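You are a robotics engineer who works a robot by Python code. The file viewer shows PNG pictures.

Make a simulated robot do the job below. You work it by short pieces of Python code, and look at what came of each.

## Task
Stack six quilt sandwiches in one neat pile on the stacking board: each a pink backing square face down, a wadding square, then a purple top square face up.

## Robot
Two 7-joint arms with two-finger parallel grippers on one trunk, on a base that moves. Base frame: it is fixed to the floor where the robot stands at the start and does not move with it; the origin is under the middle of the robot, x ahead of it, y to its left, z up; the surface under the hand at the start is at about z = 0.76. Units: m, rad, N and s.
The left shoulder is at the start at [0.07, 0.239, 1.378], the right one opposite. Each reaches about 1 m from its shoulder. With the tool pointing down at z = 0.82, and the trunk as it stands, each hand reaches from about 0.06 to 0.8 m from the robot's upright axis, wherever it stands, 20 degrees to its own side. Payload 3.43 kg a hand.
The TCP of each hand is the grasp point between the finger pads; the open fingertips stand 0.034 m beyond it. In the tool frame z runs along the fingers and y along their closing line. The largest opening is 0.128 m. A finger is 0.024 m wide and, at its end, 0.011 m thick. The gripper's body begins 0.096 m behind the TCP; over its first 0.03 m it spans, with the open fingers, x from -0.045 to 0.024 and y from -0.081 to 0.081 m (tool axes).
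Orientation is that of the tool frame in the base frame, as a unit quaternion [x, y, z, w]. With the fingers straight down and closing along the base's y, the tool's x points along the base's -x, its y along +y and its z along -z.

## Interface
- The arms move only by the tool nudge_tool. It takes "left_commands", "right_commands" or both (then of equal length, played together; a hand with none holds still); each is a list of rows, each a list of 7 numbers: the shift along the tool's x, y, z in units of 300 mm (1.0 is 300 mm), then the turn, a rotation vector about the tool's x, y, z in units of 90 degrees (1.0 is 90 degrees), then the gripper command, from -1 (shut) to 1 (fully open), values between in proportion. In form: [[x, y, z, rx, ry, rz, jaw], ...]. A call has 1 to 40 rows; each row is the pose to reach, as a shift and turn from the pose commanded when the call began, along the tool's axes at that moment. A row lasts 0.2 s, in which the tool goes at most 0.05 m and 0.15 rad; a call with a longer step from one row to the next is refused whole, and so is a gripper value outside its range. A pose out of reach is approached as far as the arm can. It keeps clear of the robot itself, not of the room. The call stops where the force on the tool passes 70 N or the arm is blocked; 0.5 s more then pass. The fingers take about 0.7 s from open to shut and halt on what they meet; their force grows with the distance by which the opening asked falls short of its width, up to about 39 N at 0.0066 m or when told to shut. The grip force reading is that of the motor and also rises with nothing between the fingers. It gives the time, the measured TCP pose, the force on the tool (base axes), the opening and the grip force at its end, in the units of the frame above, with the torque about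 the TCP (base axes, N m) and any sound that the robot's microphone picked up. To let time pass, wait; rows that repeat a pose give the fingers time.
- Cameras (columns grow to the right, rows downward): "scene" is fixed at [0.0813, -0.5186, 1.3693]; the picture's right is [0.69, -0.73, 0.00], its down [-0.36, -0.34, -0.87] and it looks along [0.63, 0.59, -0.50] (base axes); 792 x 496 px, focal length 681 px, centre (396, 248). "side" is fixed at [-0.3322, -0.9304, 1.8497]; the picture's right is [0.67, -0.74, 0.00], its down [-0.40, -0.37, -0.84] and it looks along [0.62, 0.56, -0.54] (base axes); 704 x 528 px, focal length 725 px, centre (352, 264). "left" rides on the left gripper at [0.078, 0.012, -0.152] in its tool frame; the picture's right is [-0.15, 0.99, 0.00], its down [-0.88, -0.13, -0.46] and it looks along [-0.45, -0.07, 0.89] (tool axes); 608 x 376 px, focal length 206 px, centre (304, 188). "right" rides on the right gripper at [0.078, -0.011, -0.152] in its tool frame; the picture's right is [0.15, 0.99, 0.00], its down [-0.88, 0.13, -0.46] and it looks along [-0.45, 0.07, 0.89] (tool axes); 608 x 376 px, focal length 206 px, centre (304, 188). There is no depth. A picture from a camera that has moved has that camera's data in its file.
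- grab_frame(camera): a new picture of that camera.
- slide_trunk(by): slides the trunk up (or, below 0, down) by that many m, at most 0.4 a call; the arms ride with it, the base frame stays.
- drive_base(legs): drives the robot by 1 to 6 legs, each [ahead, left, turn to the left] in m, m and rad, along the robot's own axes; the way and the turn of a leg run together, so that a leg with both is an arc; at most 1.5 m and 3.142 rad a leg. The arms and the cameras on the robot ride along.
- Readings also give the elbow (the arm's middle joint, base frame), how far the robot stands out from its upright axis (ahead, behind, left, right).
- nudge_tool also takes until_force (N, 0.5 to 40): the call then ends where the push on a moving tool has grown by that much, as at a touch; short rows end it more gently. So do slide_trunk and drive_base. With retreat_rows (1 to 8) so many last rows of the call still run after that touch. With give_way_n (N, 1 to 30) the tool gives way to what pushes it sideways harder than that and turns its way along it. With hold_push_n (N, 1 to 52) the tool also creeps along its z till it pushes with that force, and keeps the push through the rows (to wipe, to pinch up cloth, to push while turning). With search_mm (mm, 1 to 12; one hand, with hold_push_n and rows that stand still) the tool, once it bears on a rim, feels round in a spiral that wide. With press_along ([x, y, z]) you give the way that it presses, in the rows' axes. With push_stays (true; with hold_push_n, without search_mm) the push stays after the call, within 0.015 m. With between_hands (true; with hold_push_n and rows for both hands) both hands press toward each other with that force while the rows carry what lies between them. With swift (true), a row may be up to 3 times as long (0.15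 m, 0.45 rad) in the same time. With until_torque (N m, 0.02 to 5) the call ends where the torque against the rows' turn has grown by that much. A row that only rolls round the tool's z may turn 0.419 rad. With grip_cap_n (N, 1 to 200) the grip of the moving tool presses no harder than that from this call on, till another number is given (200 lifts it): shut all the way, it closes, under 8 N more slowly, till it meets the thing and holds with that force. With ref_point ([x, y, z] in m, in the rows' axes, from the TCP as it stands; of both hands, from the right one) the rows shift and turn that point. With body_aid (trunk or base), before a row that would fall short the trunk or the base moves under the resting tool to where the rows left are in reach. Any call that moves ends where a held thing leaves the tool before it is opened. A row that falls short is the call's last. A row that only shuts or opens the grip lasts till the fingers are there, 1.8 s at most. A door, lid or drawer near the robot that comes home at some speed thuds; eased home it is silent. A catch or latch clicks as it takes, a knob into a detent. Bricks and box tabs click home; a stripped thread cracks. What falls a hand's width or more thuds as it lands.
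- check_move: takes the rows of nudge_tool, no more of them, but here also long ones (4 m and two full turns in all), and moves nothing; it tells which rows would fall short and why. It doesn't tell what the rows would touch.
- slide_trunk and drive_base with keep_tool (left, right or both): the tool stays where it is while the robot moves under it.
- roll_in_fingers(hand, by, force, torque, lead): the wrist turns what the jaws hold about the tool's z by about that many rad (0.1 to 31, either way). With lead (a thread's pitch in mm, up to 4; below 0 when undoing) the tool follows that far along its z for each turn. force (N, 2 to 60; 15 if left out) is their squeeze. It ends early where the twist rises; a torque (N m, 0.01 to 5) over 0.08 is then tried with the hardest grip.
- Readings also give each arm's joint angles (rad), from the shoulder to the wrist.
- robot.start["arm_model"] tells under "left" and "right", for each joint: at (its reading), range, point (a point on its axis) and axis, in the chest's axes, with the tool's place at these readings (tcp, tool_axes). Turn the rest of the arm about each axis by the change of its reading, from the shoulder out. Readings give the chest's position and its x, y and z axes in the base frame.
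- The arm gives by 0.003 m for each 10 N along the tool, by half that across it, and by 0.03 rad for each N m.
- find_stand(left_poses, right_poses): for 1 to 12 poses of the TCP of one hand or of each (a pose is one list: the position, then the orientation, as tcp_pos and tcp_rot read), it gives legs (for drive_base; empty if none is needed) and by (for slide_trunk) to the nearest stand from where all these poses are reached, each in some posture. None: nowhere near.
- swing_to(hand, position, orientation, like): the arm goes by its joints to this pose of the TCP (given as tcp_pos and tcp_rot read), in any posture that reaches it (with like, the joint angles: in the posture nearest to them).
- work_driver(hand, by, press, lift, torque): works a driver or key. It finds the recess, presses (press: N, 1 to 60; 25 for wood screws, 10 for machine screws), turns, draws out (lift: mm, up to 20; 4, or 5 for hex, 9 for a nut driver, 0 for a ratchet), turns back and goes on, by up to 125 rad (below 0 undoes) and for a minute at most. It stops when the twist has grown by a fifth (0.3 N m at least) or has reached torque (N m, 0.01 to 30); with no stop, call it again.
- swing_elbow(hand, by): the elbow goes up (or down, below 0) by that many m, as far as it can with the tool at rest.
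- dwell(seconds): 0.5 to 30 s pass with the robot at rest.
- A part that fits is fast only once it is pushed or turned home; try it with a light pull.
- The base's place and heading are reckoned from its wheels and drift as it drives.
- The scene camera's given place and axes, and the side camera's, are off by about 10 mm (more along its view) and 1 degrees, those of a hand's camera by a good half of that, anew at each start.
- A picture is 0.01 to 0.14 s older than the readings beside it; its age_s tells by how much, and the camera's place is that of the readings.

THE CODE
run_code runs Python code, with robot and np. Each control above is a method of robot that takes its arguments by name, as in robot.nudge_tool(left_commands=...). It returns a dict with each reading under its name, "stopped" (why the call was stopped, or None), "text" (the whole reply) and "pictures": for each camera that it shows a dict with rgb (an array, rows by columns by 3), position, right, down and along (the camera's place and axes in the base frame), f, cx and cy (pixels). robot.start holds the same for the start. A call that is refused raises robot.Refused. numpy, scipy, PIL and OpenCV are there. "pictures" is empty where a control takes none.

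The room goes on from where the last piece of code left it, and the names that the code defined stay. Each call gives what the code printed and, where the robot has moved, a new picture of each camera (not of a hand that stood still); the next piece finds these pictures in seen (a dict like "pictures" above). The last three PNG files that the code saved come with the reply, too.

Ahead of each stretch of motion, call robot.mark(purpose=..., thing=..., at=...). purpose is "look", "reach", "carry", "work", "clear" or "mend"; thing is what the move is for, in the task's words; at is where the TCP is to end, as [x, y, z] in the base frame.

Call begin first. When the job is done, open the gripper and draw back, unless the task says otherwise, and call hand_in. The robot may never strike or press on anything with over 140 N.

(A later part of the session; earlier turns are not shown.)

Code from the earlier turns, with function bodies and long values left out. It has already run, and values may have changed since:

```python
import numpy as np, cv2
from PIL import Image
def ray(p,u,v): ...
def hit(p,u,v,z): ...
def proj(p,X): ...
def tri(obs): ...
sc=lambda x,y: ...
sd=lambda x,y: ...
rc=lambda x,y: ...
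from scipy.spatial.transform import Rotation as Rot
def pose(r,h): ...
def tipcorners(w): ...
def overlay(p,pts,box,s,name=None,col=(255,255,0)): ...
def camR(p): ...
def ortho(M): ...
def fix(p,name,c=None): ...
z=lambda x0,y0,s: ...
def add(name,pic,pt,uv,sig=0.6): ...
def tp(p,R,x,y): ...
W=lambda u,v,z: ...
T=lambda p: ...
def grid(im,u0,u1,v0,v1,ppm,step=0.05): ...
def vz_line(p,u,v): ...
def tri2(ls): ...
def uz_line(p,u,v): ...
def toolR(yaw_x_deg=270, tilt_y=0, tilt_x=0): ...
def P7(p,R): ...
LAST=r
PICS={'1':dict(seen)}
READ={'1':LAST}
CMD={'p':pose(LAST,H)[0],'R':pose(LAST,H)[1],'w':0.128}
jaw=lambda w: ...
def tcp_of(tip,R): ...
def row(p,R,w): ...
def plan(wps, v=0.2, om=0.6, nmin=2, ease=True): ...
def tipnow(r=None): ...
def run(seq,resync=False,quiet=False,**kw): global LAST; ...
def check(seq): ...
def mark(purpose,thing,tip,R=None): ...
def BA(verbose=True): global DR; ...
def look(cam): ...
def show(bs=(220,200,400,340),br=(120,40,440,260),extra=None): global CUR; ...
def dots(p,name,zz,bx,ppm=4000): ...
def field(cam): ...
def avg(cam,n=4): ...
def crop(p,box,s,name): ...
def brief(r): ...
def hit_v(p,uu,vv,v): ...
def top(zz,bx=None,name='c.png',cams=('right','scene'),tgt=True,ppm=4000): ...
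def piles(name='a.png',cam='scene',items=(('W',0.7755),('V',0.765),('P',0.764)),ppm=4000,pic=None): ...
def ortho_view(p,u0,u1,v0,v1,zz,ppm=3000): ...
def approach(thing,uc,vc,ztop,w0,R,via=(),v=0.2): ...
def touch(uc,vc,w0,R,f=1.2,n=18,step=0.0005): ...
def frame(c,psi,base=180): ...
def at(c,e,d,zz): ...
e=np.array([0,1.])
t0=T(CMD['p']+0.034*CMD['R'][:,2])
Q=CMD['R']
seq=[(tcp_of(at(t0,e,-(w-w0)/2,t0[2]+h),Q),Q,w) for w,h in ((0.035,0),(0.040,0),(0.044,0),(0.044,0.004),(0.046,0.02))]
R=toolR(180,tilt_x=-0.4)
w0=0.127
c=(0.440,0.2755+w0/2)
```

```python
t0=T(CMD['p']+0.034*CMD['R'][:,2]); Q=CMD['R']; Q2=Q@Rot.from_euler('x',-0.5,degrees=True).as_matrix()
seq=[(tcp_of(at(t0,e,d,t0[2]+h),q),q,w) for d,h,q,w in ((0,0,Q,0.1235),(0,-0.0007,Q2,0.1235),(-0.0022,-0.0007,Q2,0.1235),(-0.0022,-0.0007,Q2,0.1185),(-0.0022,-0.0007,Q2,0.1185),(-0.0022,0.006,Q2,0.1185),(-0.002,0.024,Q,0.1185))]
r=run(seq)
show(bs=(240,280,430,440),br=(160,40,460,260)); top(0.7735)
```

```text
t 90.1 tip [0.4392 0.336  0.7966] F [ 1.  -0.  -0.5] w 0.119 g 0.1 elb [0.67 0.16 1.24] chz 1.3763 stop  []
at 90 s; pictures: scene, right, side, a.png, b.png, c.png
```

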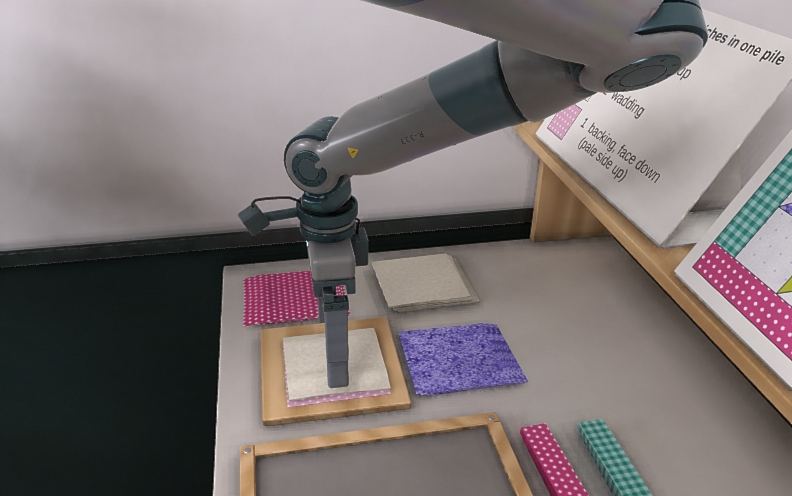

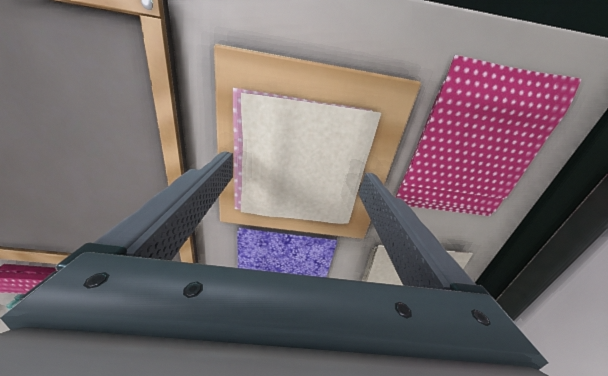

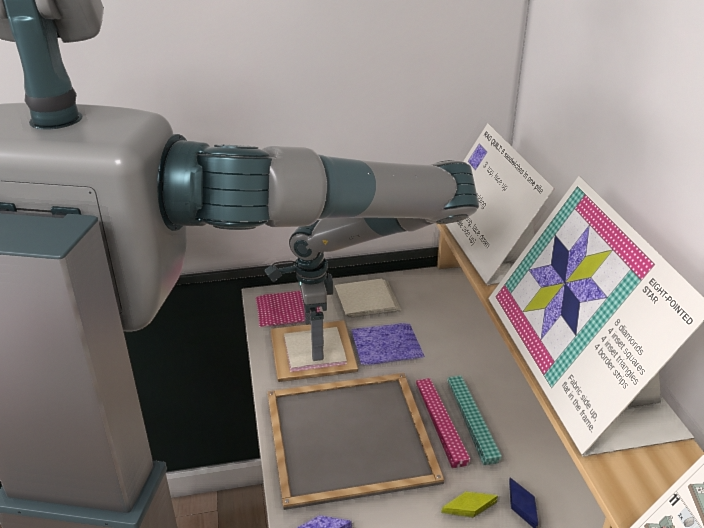

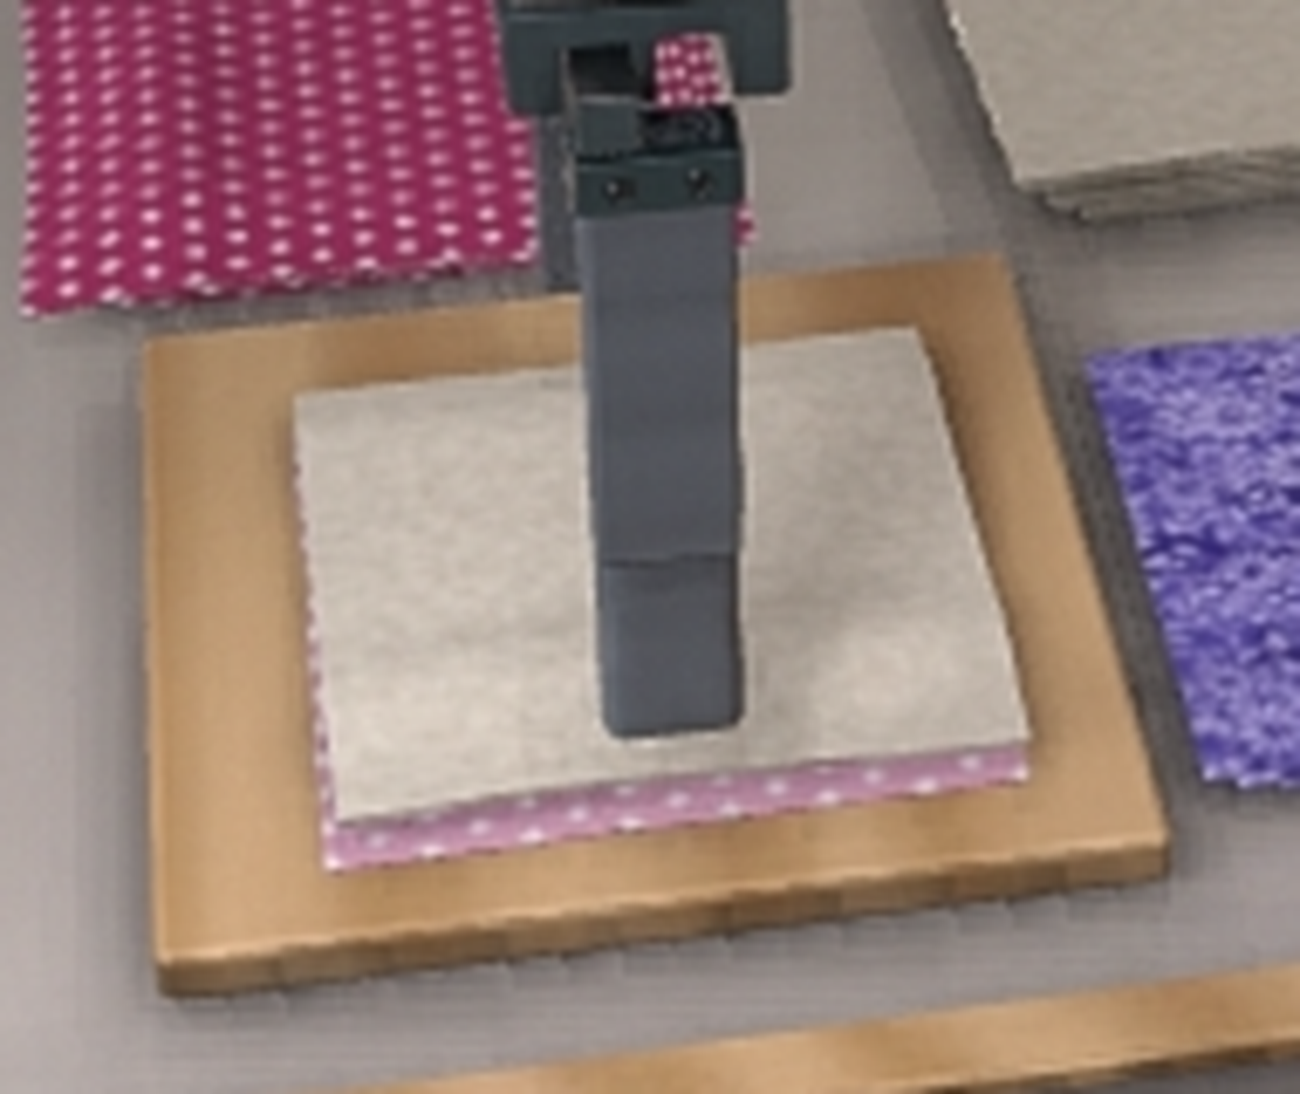

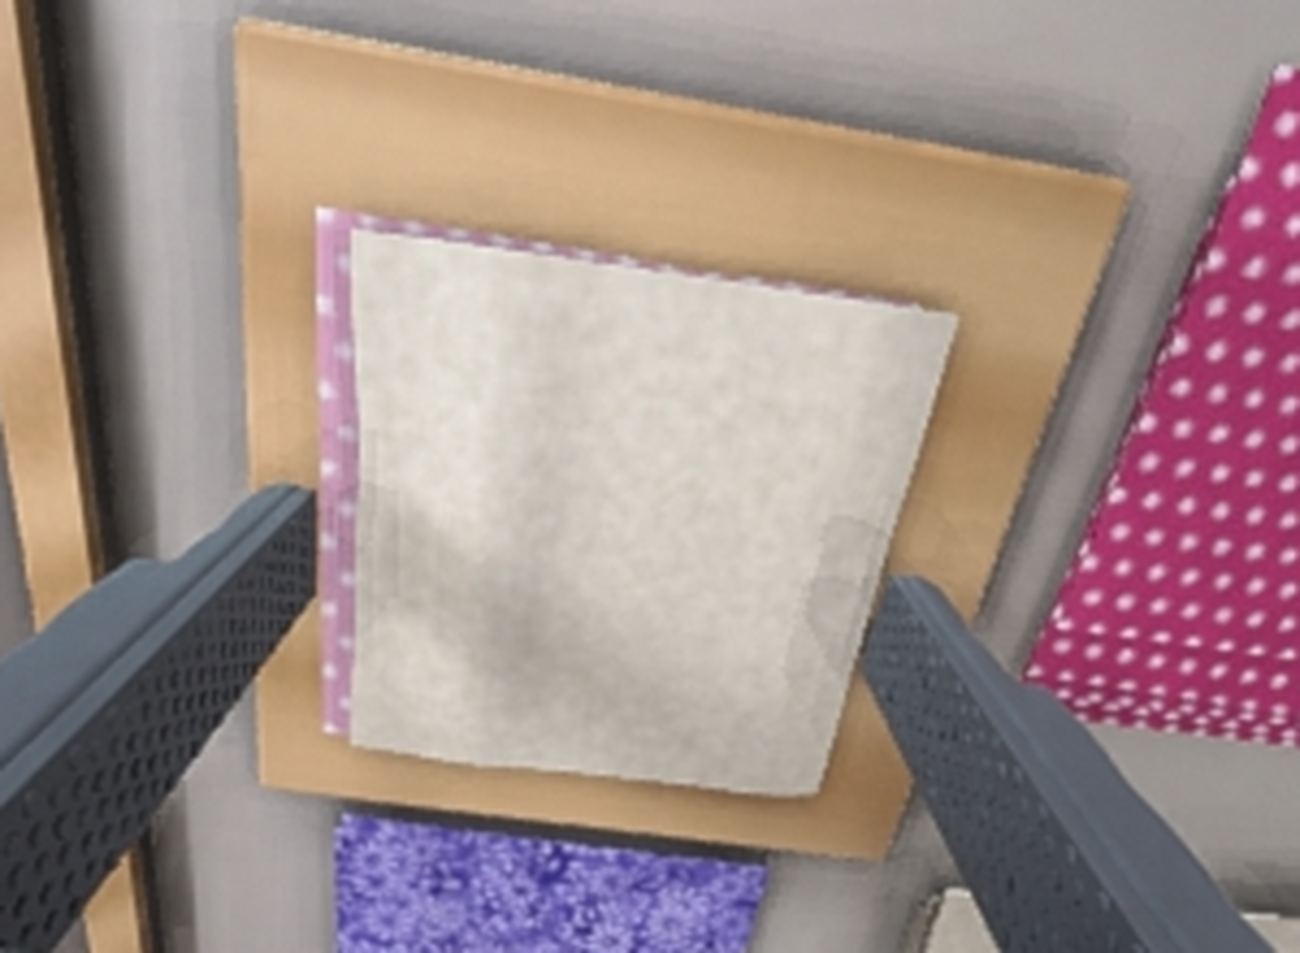

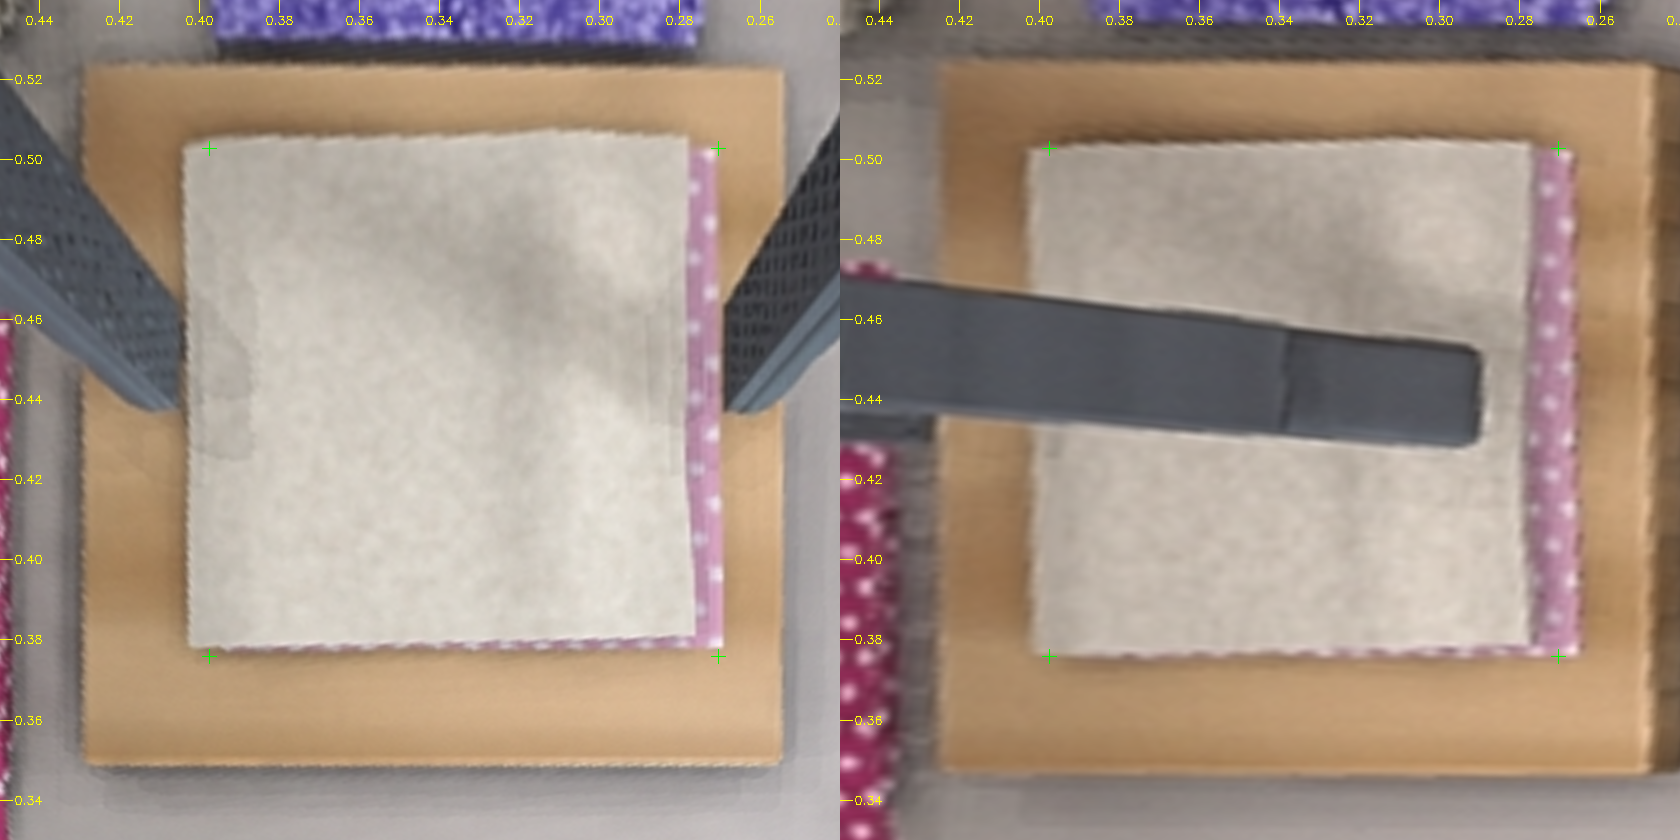

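```python
PICS['21']=dict(CUR); READ['21']=LAST
UC,VC,PSI=0.4405,0.336,0.8
def pinch(thing,c,psi,ztop,via=(),w0=0.054,cover=0.007,f=1.2,extra=0.0001,lift=0.11):
    R,e,ex=frame(c,psi); t=at(c,e,-0.0635+cover+w0/2,ztop)
    approach(thing,t[0],t[1],ztop,w0,R,via=[(p,R,w0) for p in via])
    r=touch(t[0],t[1],w0,R,f=f,n=16)
    if not r['stopped']: print('NO TOUCH'); return False
    PICS['touch']=look('right'); READ['touch']=r
    mark('work',thing,tipnow(),R)
    p=CMD['p']+extra*CMD['R'][:,2]
    r=run([(p,CMD['R'],w) for w in (w0-0.008,w0-0.016,w0-0.025,w0-0.034,0.010,0.0)])
    if r['right_width']<0.001: print('EMPTY'); return False
    t0=tipnow(); mark('carry',thing,at(t0,e,0.025,t0[2]+lift),R)
    run(plan([(at(t0,e,0.003,t0[2]+0.035),R,0.0),(at(t0,e,0.025,t0[2]+lift),R,0.0)],v=0.14))
    return True
ok=pinch('purple top square',(0.600,0.3365),-0.5,0.766,via=[(0.53,0.32,0.80)])
show(bs=(370,240,550,410),br=(140,60,420,260)); 
Image.fromarray(grid(ortho_view(fix(PICS['touch'],'right'),0.52,0.71,0.255,0.415,0.765,4000),0.52,0.71,0.255,0.415,4000,0.01)).save('c.png')
```

```text
t 92.3 tip [0.6001 0.308  0.77  ] F [ 0.16 -0.38  1.  ] w 0.0536 g 0.1 elb [0.7  0.08 1.27] chz 1.376 stop  []
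t 94.9 tip [0.5988 0.3075 0.766 ] F [ 0.4 -0.7  0.9] w 0.0536 g 0.2 elb [0.7  0.08 1.27] chz 1.376 stop stopped in row 10 (right hand): the force on the tool changed by as mu []
t 102.3 tip [0.6    0.3076 0.767 ] F [ 0.9 -0.7 -1.1] w 0.0022 g 13.7 elb [0.7  0.08 1.27] chz 1.376 stop  []
t 103.9 tip [0.6024 0.3332 0.8771] F [ 0.08 -0.44  0.7 ] w 0.0022 g 13.2 elb [0.72 0.06 1.32] chz 1.3763 stop  []
at 104 s; pictures: scene, right, side, a.png, b.png, c.png
```

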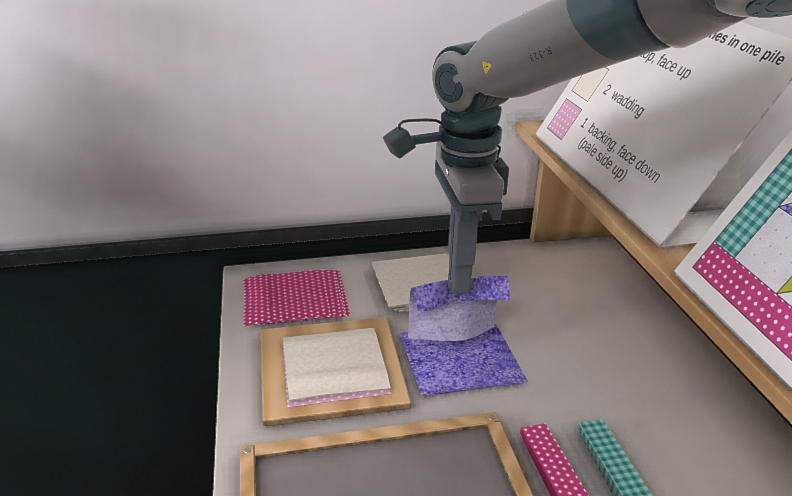

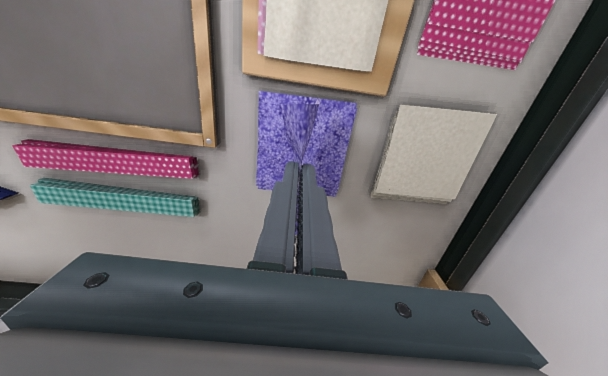

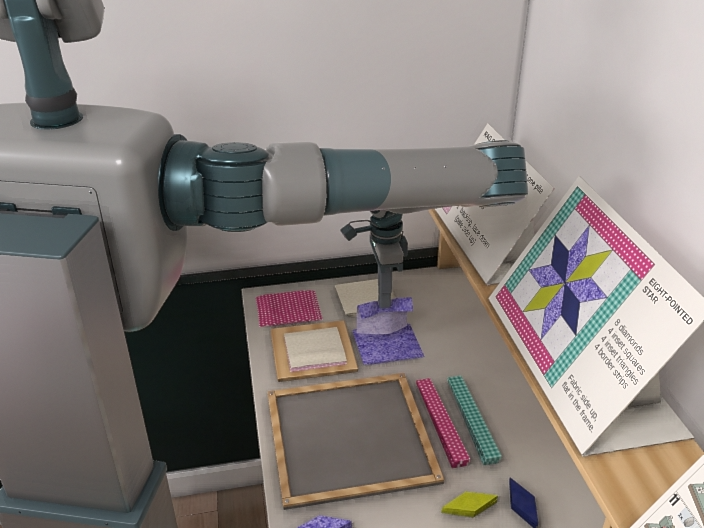

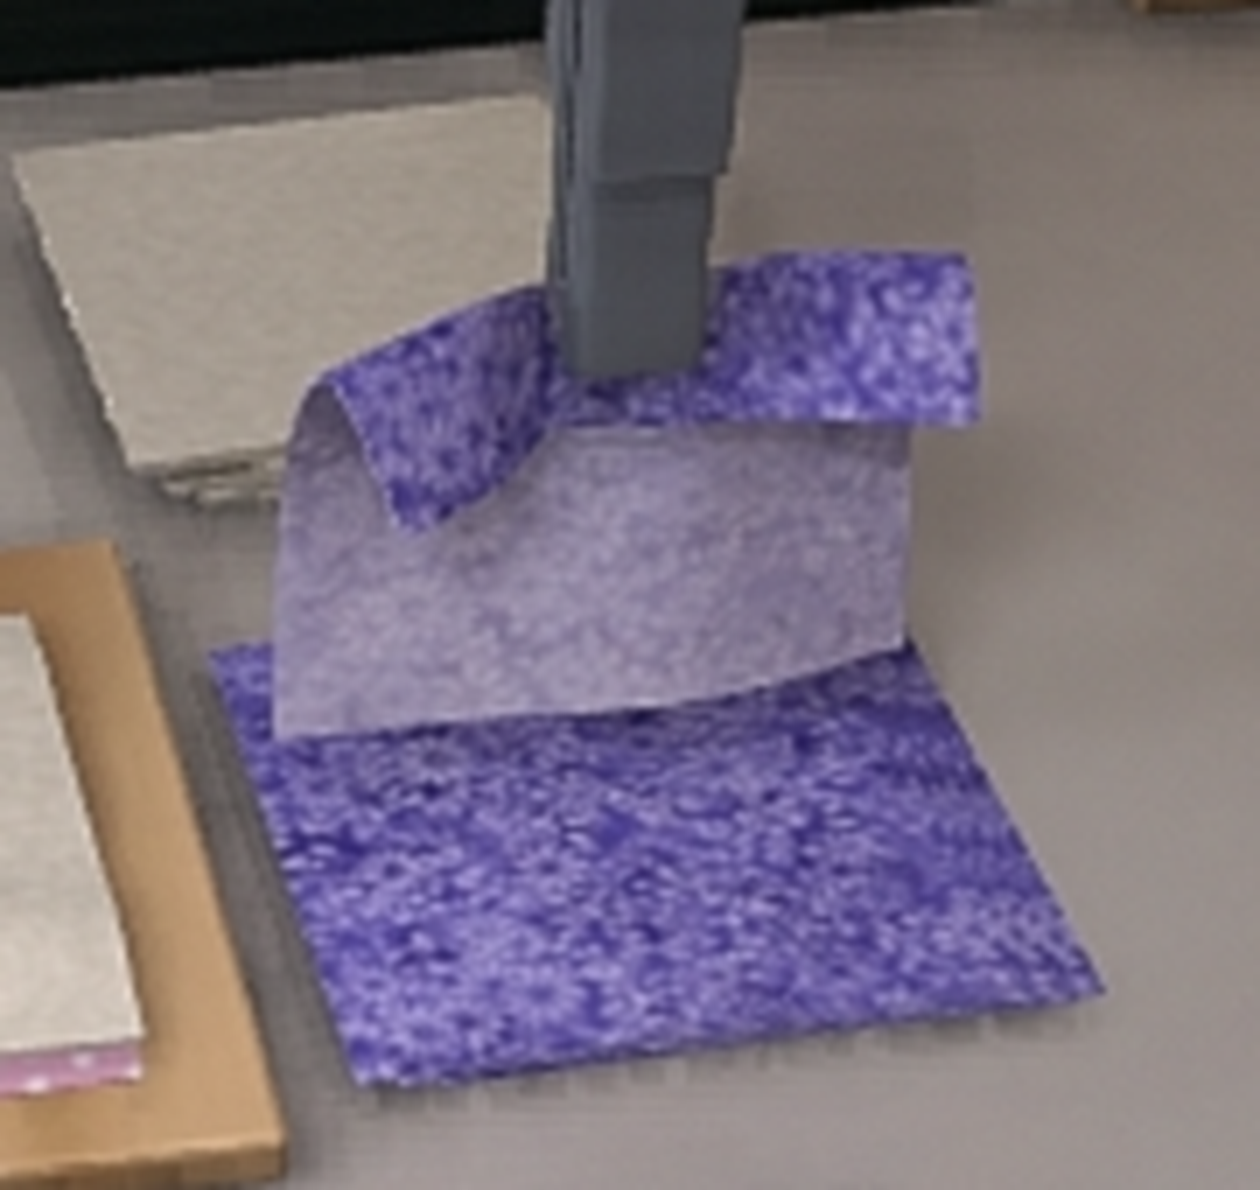

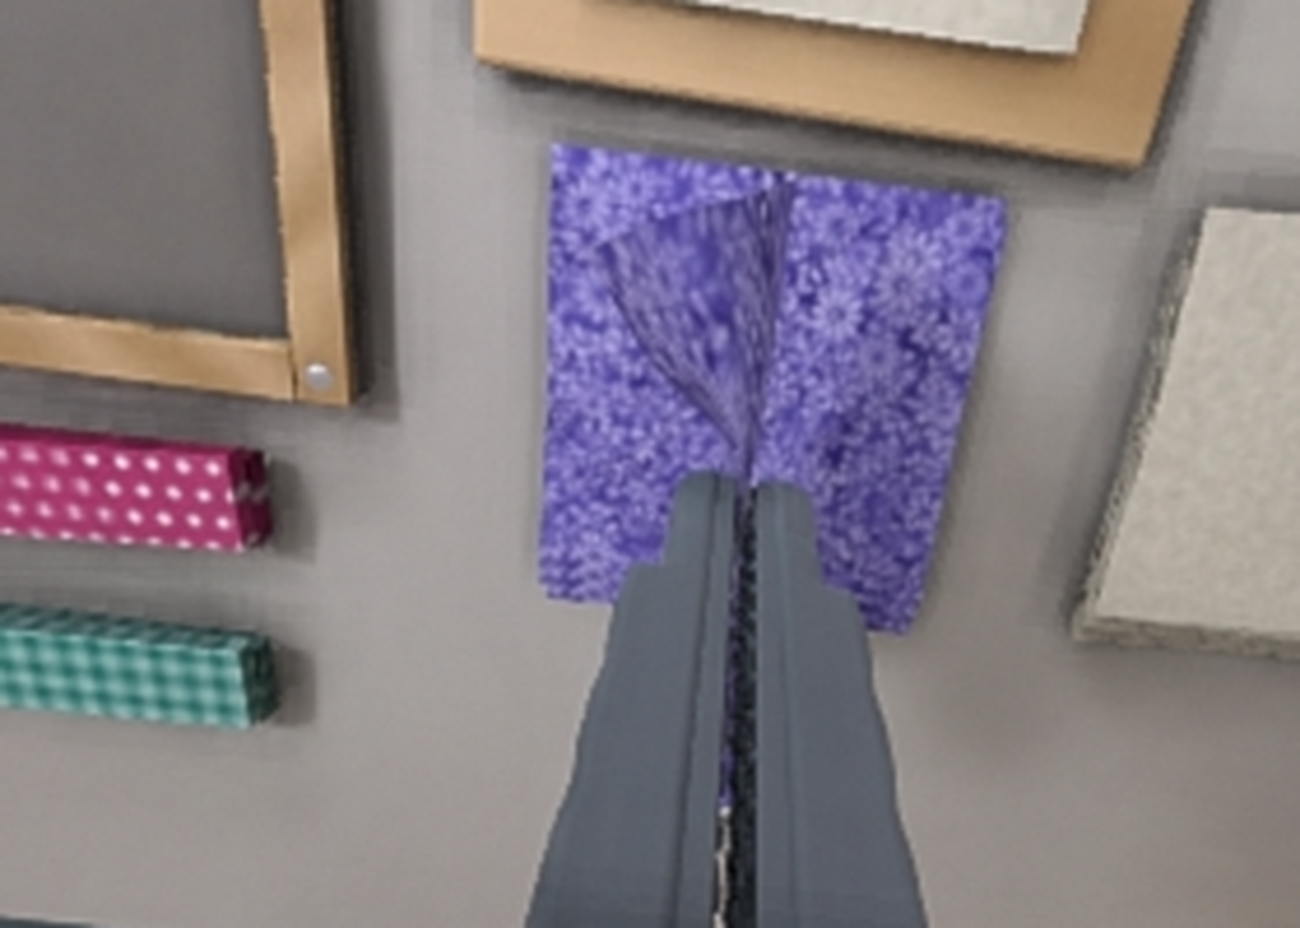

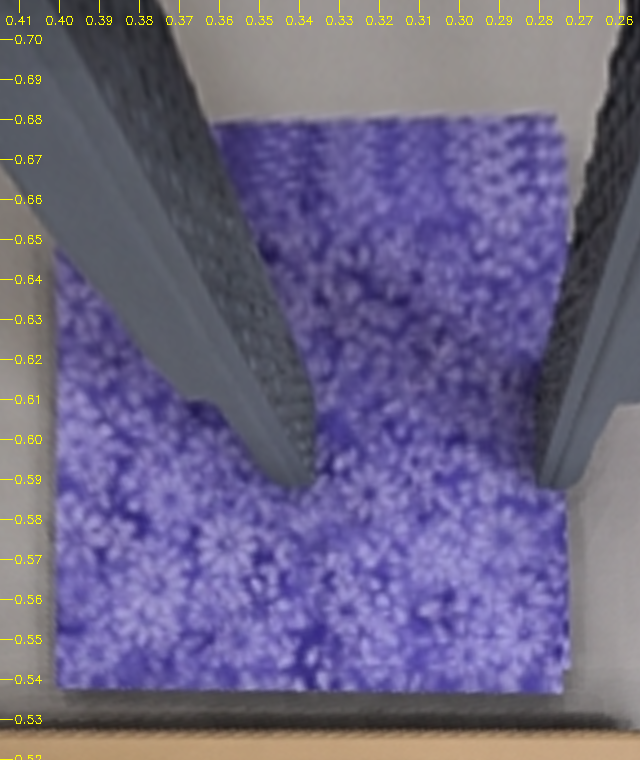

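```python
PICS['22']=dict(CUR); READ['22']=LAST
def skew(pic,rd,f,b,L=0.080):
    Sc=fix(pic,'scene'); p,Rr=pose(rd,'right'); tip=p+0.034*Rr[:,2]; out=[]
    for uv in (f,b):
        d=ray(Sc,*uv); ts=np.linspace(0.5,1.4,9001); Q=Sc['position']+ts[:,None]*d; Lc=(Q-tip)@Rr
        rr=np.hypot(Lc[:,1],Lc[:,2]); ok=Lc[:,2]>0.045
        i=np.argmin(np.abs(rr-L)+~ok*1.0); out.append(Lc[i])
    out=np.array(out); print('tool frame corners',out.round(4),'width',(out[0,0]-out[1,0]).round(4),'mid x',out[:,0].mean().round(4),'skew deg',np.degrees(out[:,0].mean()/L).round(1))
q=z(370,240,7); skew(CUR['scene'],LAST,q(275,738),q(905,647))
q=z(330,170,7); skew(PICS['16']['scene'],READ['16'],q(295,600),q(850,612),0.076)
Sc=fix(CUR['scene'],'scene');Rc=fix(CUR['right'],'right'); q=z(370,240,7); qr=z(140,60,1300/280)
for nm,a,b in (('long corner',(275,738),(788,172)),('flap corner',(415,535),(598,245))):
    x,er=tri([(Sc,*q(*a)),(Rc,*qr(*b))]); print(nm,(T(x)-tipnow()).round(4),er)
```

```text
tool frame corners [[ 0.0643 -0.0073  0.0797]
 [-0.0602  0.0018  0.08  ]] width 0.1246 mid x 0.0021 skew deg 1.5
tool frame corners [[ 0.0705  0.0186  0.0737]
 [-0.0506 -0.002   0.076 ]] width 0.1211 mid x 0.01 skew deg 7.5
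long corner [-0.0626  0.0015 -0.0862] [array([ 0.2, -0. ]), array([ 0.1, -0.3])]
flap corner [-0.0477 -0.0346 -0.0147] [array([-0.7,  0.1]), array([-0.2,  1. ])]
at 104 s; pictures: none, as the robot has not moved
```

```python
def lay(thing,path,ZS,sk,via,dx=0.0,v=0.17):
    yaw=180+PSI-sk; e=T(toolR(180+PSI)[:,1])[:2]; C=(UC+dx,VC)
    P_=[(at(C,e,d,ZS+h),toolR(yaw,tilt_x=tl),0.0) for d,h,tl in path]
    seq=plan([(p,toolR(yaw,tilt_x=path[0][2]/2),0.0) for p in via]+P_[:2],v=v)+[(tcp_of(t,R),R,w) for t,R,w in P_[2:]]
    txt=check(seq)
    if 'every row' not in txt: print(txt); raise RuntimeError('reach')
    mark('carry',thing,P_[-1][0],P_[-1][1]); return run(seq)
PATH_V=[(0.070,0.102,0),(0.064,0.080,0),(0.050,0.064,2),(0.030,0.048,6),(0.011,0.033,10),(-0.004,0.020,12),(-0.010,0.011,12),(-0.0115,0.005,7),(-0.0160,0.0025,1)]
r=lay('purple top square',PATH_V,0.7765,0.7,via=[(0.52,0.385,0.888)])
show(bs=(240,280,430,440),br=(160,40,460,260)); top(0.7755)
```

```text
t 109.3 tip [0.4423 0.3223 0.7806] F [ 0.16 -0.88  0.3 ] w 0.0022 g 13.3 elb [0.67 0.16 1.24] chz 1.3755 stop  []
at 109 s; pictures: scene, right, side, a.png, b.png, c.png
```

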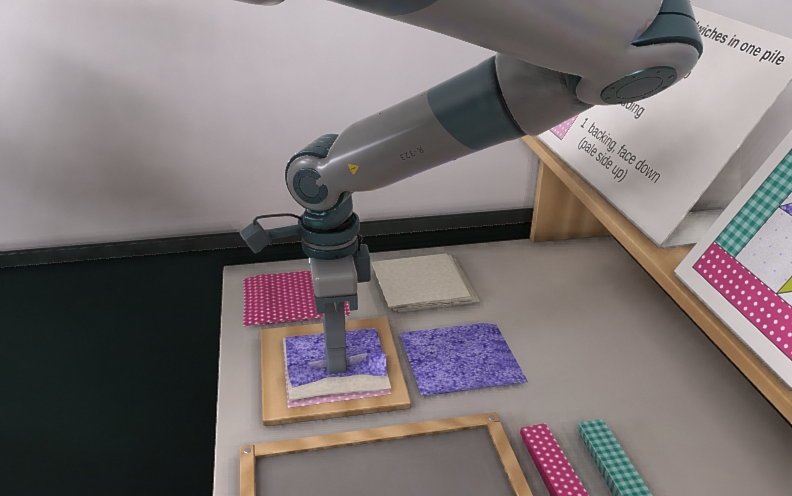

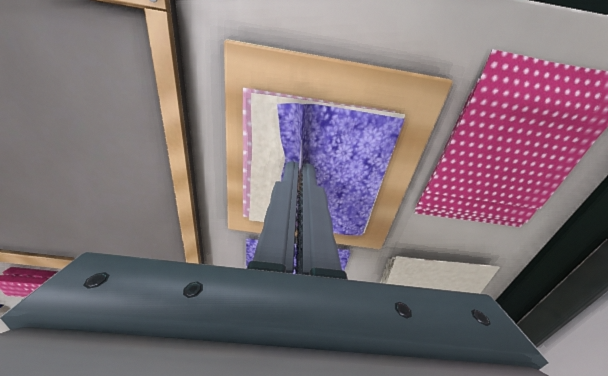

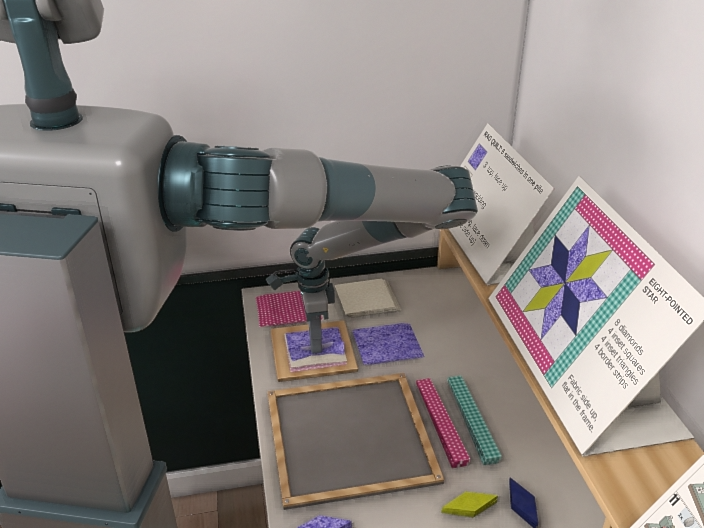

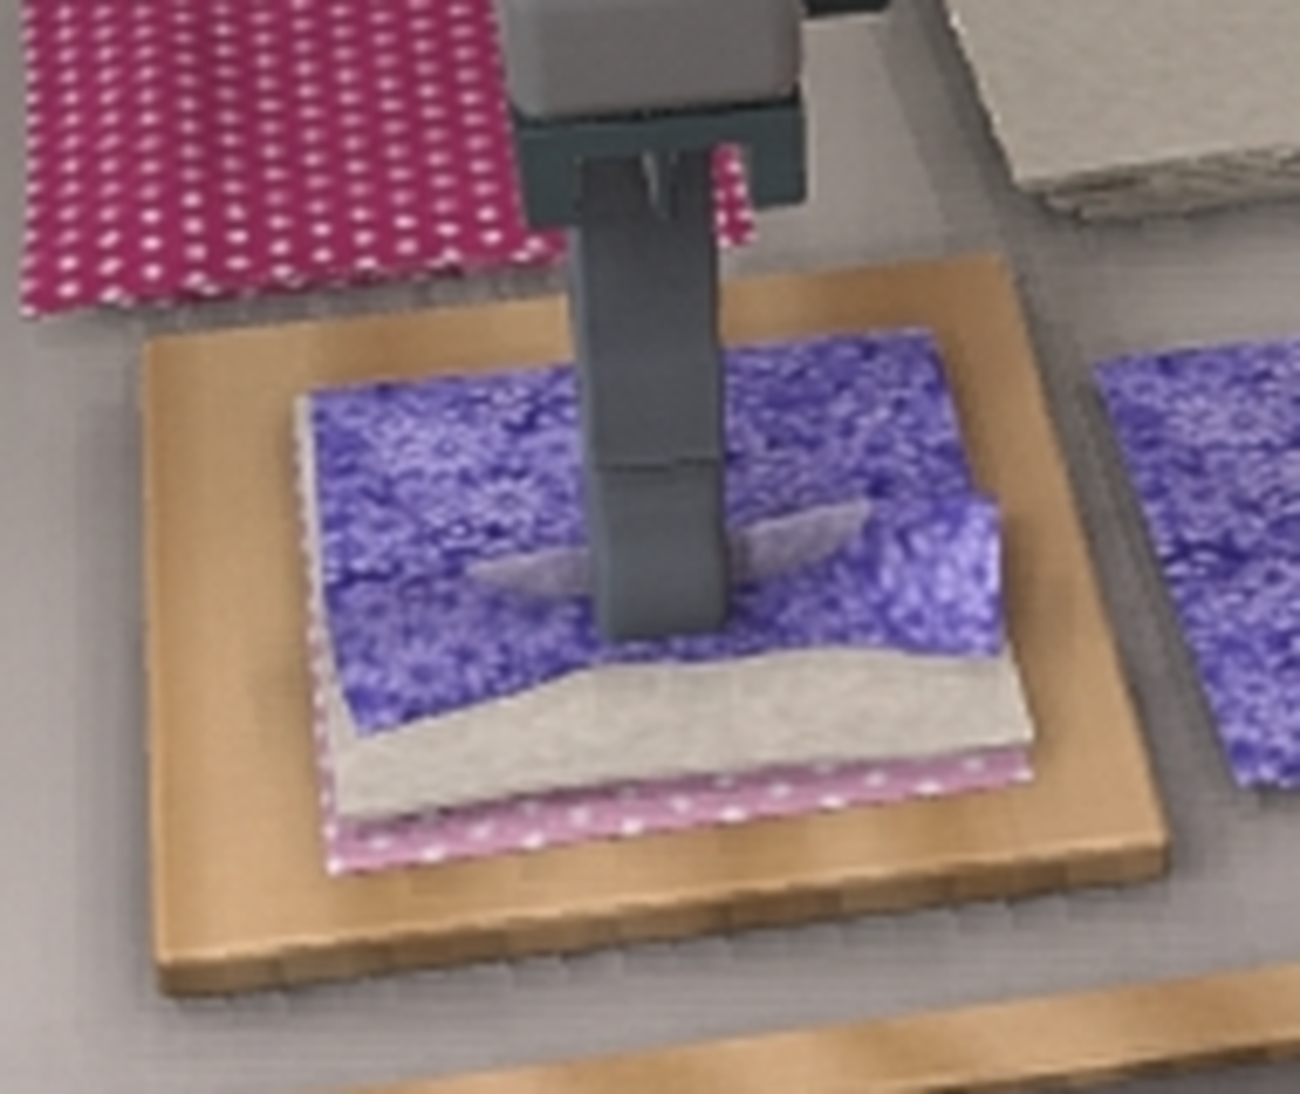

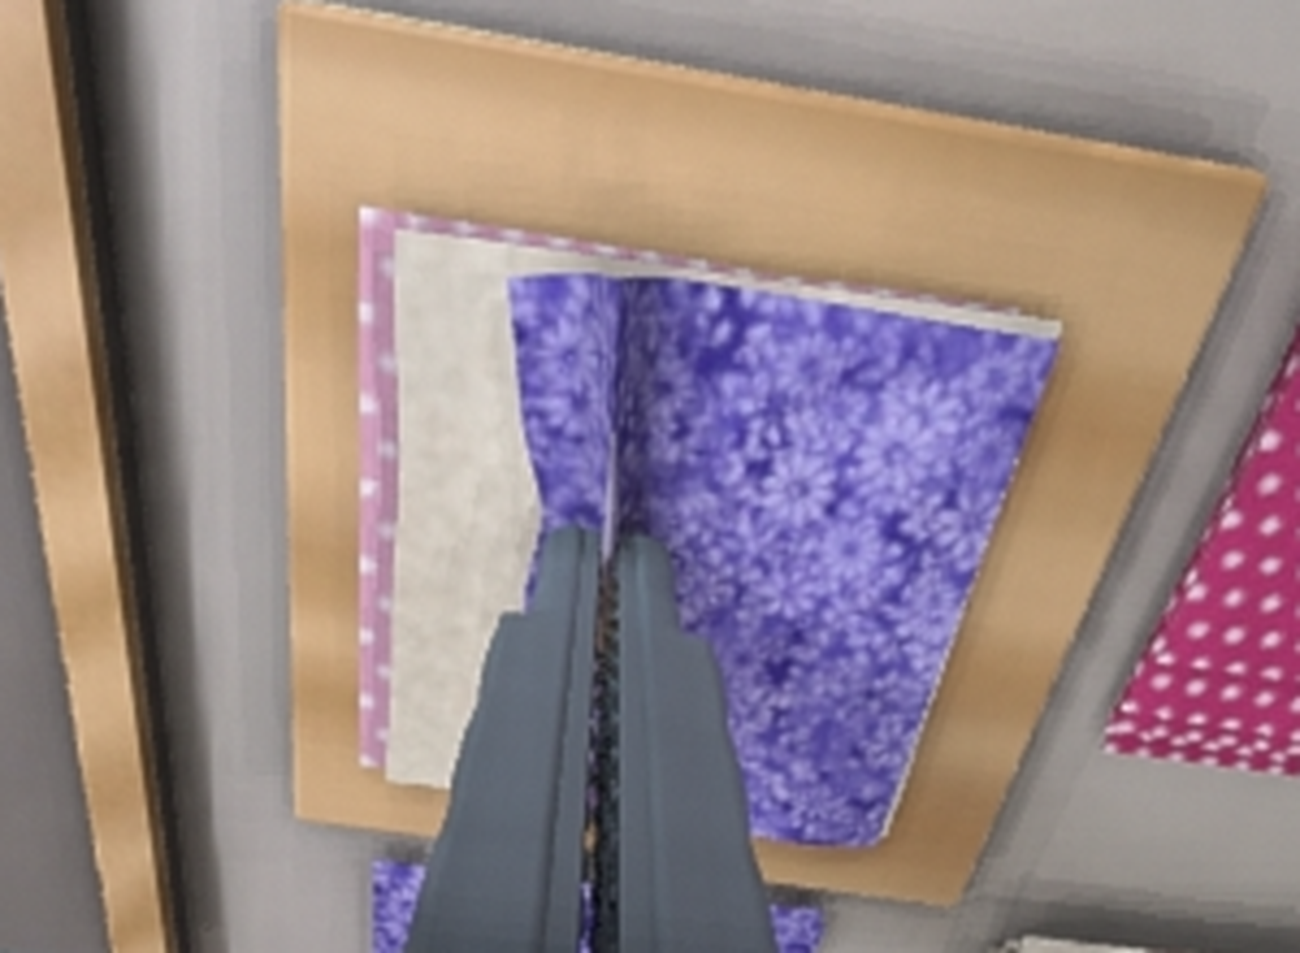

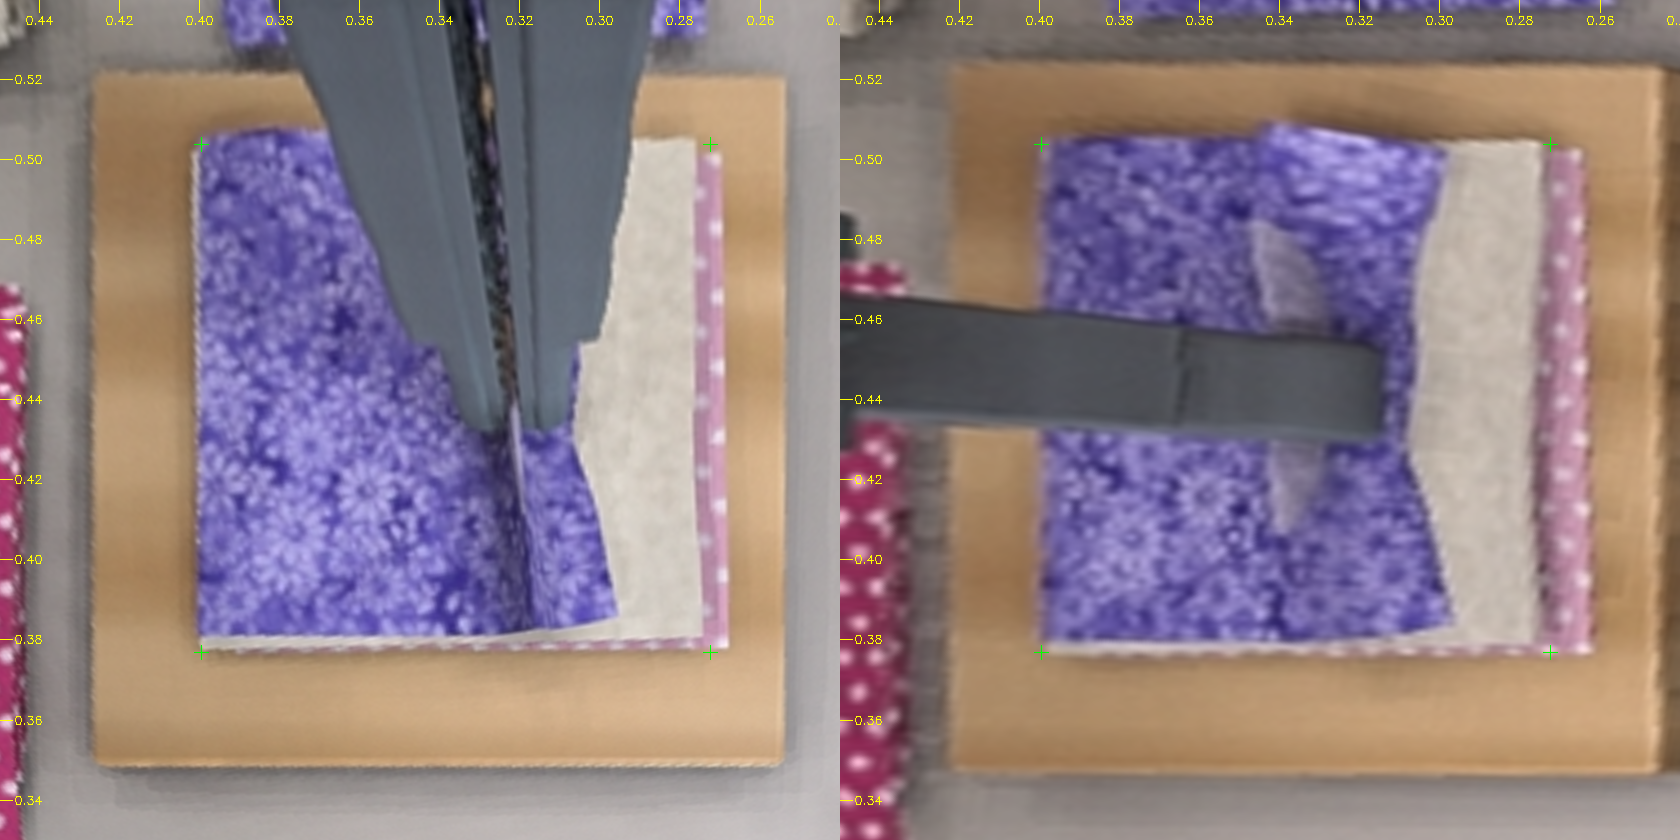

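```python
PICS['23']=dict(CUR); READ['23']=LAST
def cmdtip(): return T(CMD['p']+0.034*CMD['R'][:,2])
def setdown(thing,du,dv,f=1.2,dyaw=0,tilt=0.0,n=12,step=0.0007):
    t0=cmdtip(); Q0=CMD['R']; Q=Rot.from_euler('z',dyaw,degrees=True).as_matrix()@Q0@Rot.from_euler('x',tilt,degrees=True).as_matrix()
    mark('work',thing,t0+[du,dv,-0.003],Q)
    if abs(du)+abs(dv)>0.0008 or dyaw or tilt: run([(tcp_of(t0+np.array([du,dv,0])*k,Q),Q,0.0) for k in(0.5,1)],quiet=True)
    t0=cmdtip(); Q=CMD['R']
    return run([(tcp_of(t0+[0,0,-step*i],Q),Q,0.0) for i in range(1,n)],until_force=f)
def spread(thing,span=0.033,w_in=0.002,n=4,extra=0.0003,rise=0.025,back=0.0):
    t0=cmdtip(); Q=CMD['R']; e=T(Q[:,1])[:2]; seq=[]
    for k in range(1,n+2):
        d=-span/2*min(k,n)/n; w=0.0 if k==1 else w_in+span*(k-1)/n
        seq.append((tcp_of(at(t0,e,d,t0[2]-extra),Q),Q,w))
    seq+=[(tcp_of(at(t0,e,-span/2,t0[2]+h),Q),Q,w_in+span) for h in(0.006,rise)]
    mark('clear',thing,at(t0,e,-span/2,t0[2]+rise),Q); return run(seq)
setdown('purple top square',-0.003,-0.001,tilt=-0.5)
spread('purple top square')
show(bs=(240,280,430,440),br=(160,40,460,260)); top(0.7765)
```

```text
t 111.5 tip [0.4393 0.3221 0.7776] F [-0.02 -0.64 -0.3 ] w 0.0022 g 13.5 elb [0.67 0.16 1.23] chz 1.3757 stop stopped in row 6 (right hand): the force on the tool changed by as muc []
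t 113.4 tip [0.4386 0.303  0.8029] F [ 0.46  0.72 -0.4 ] w 0.0346 g 0.0 elb [0.68 0.14 1.25] chz 1.3757 stop  []
at 113 s; pictures: scene, right, side, a.png, b.png, c.png
```

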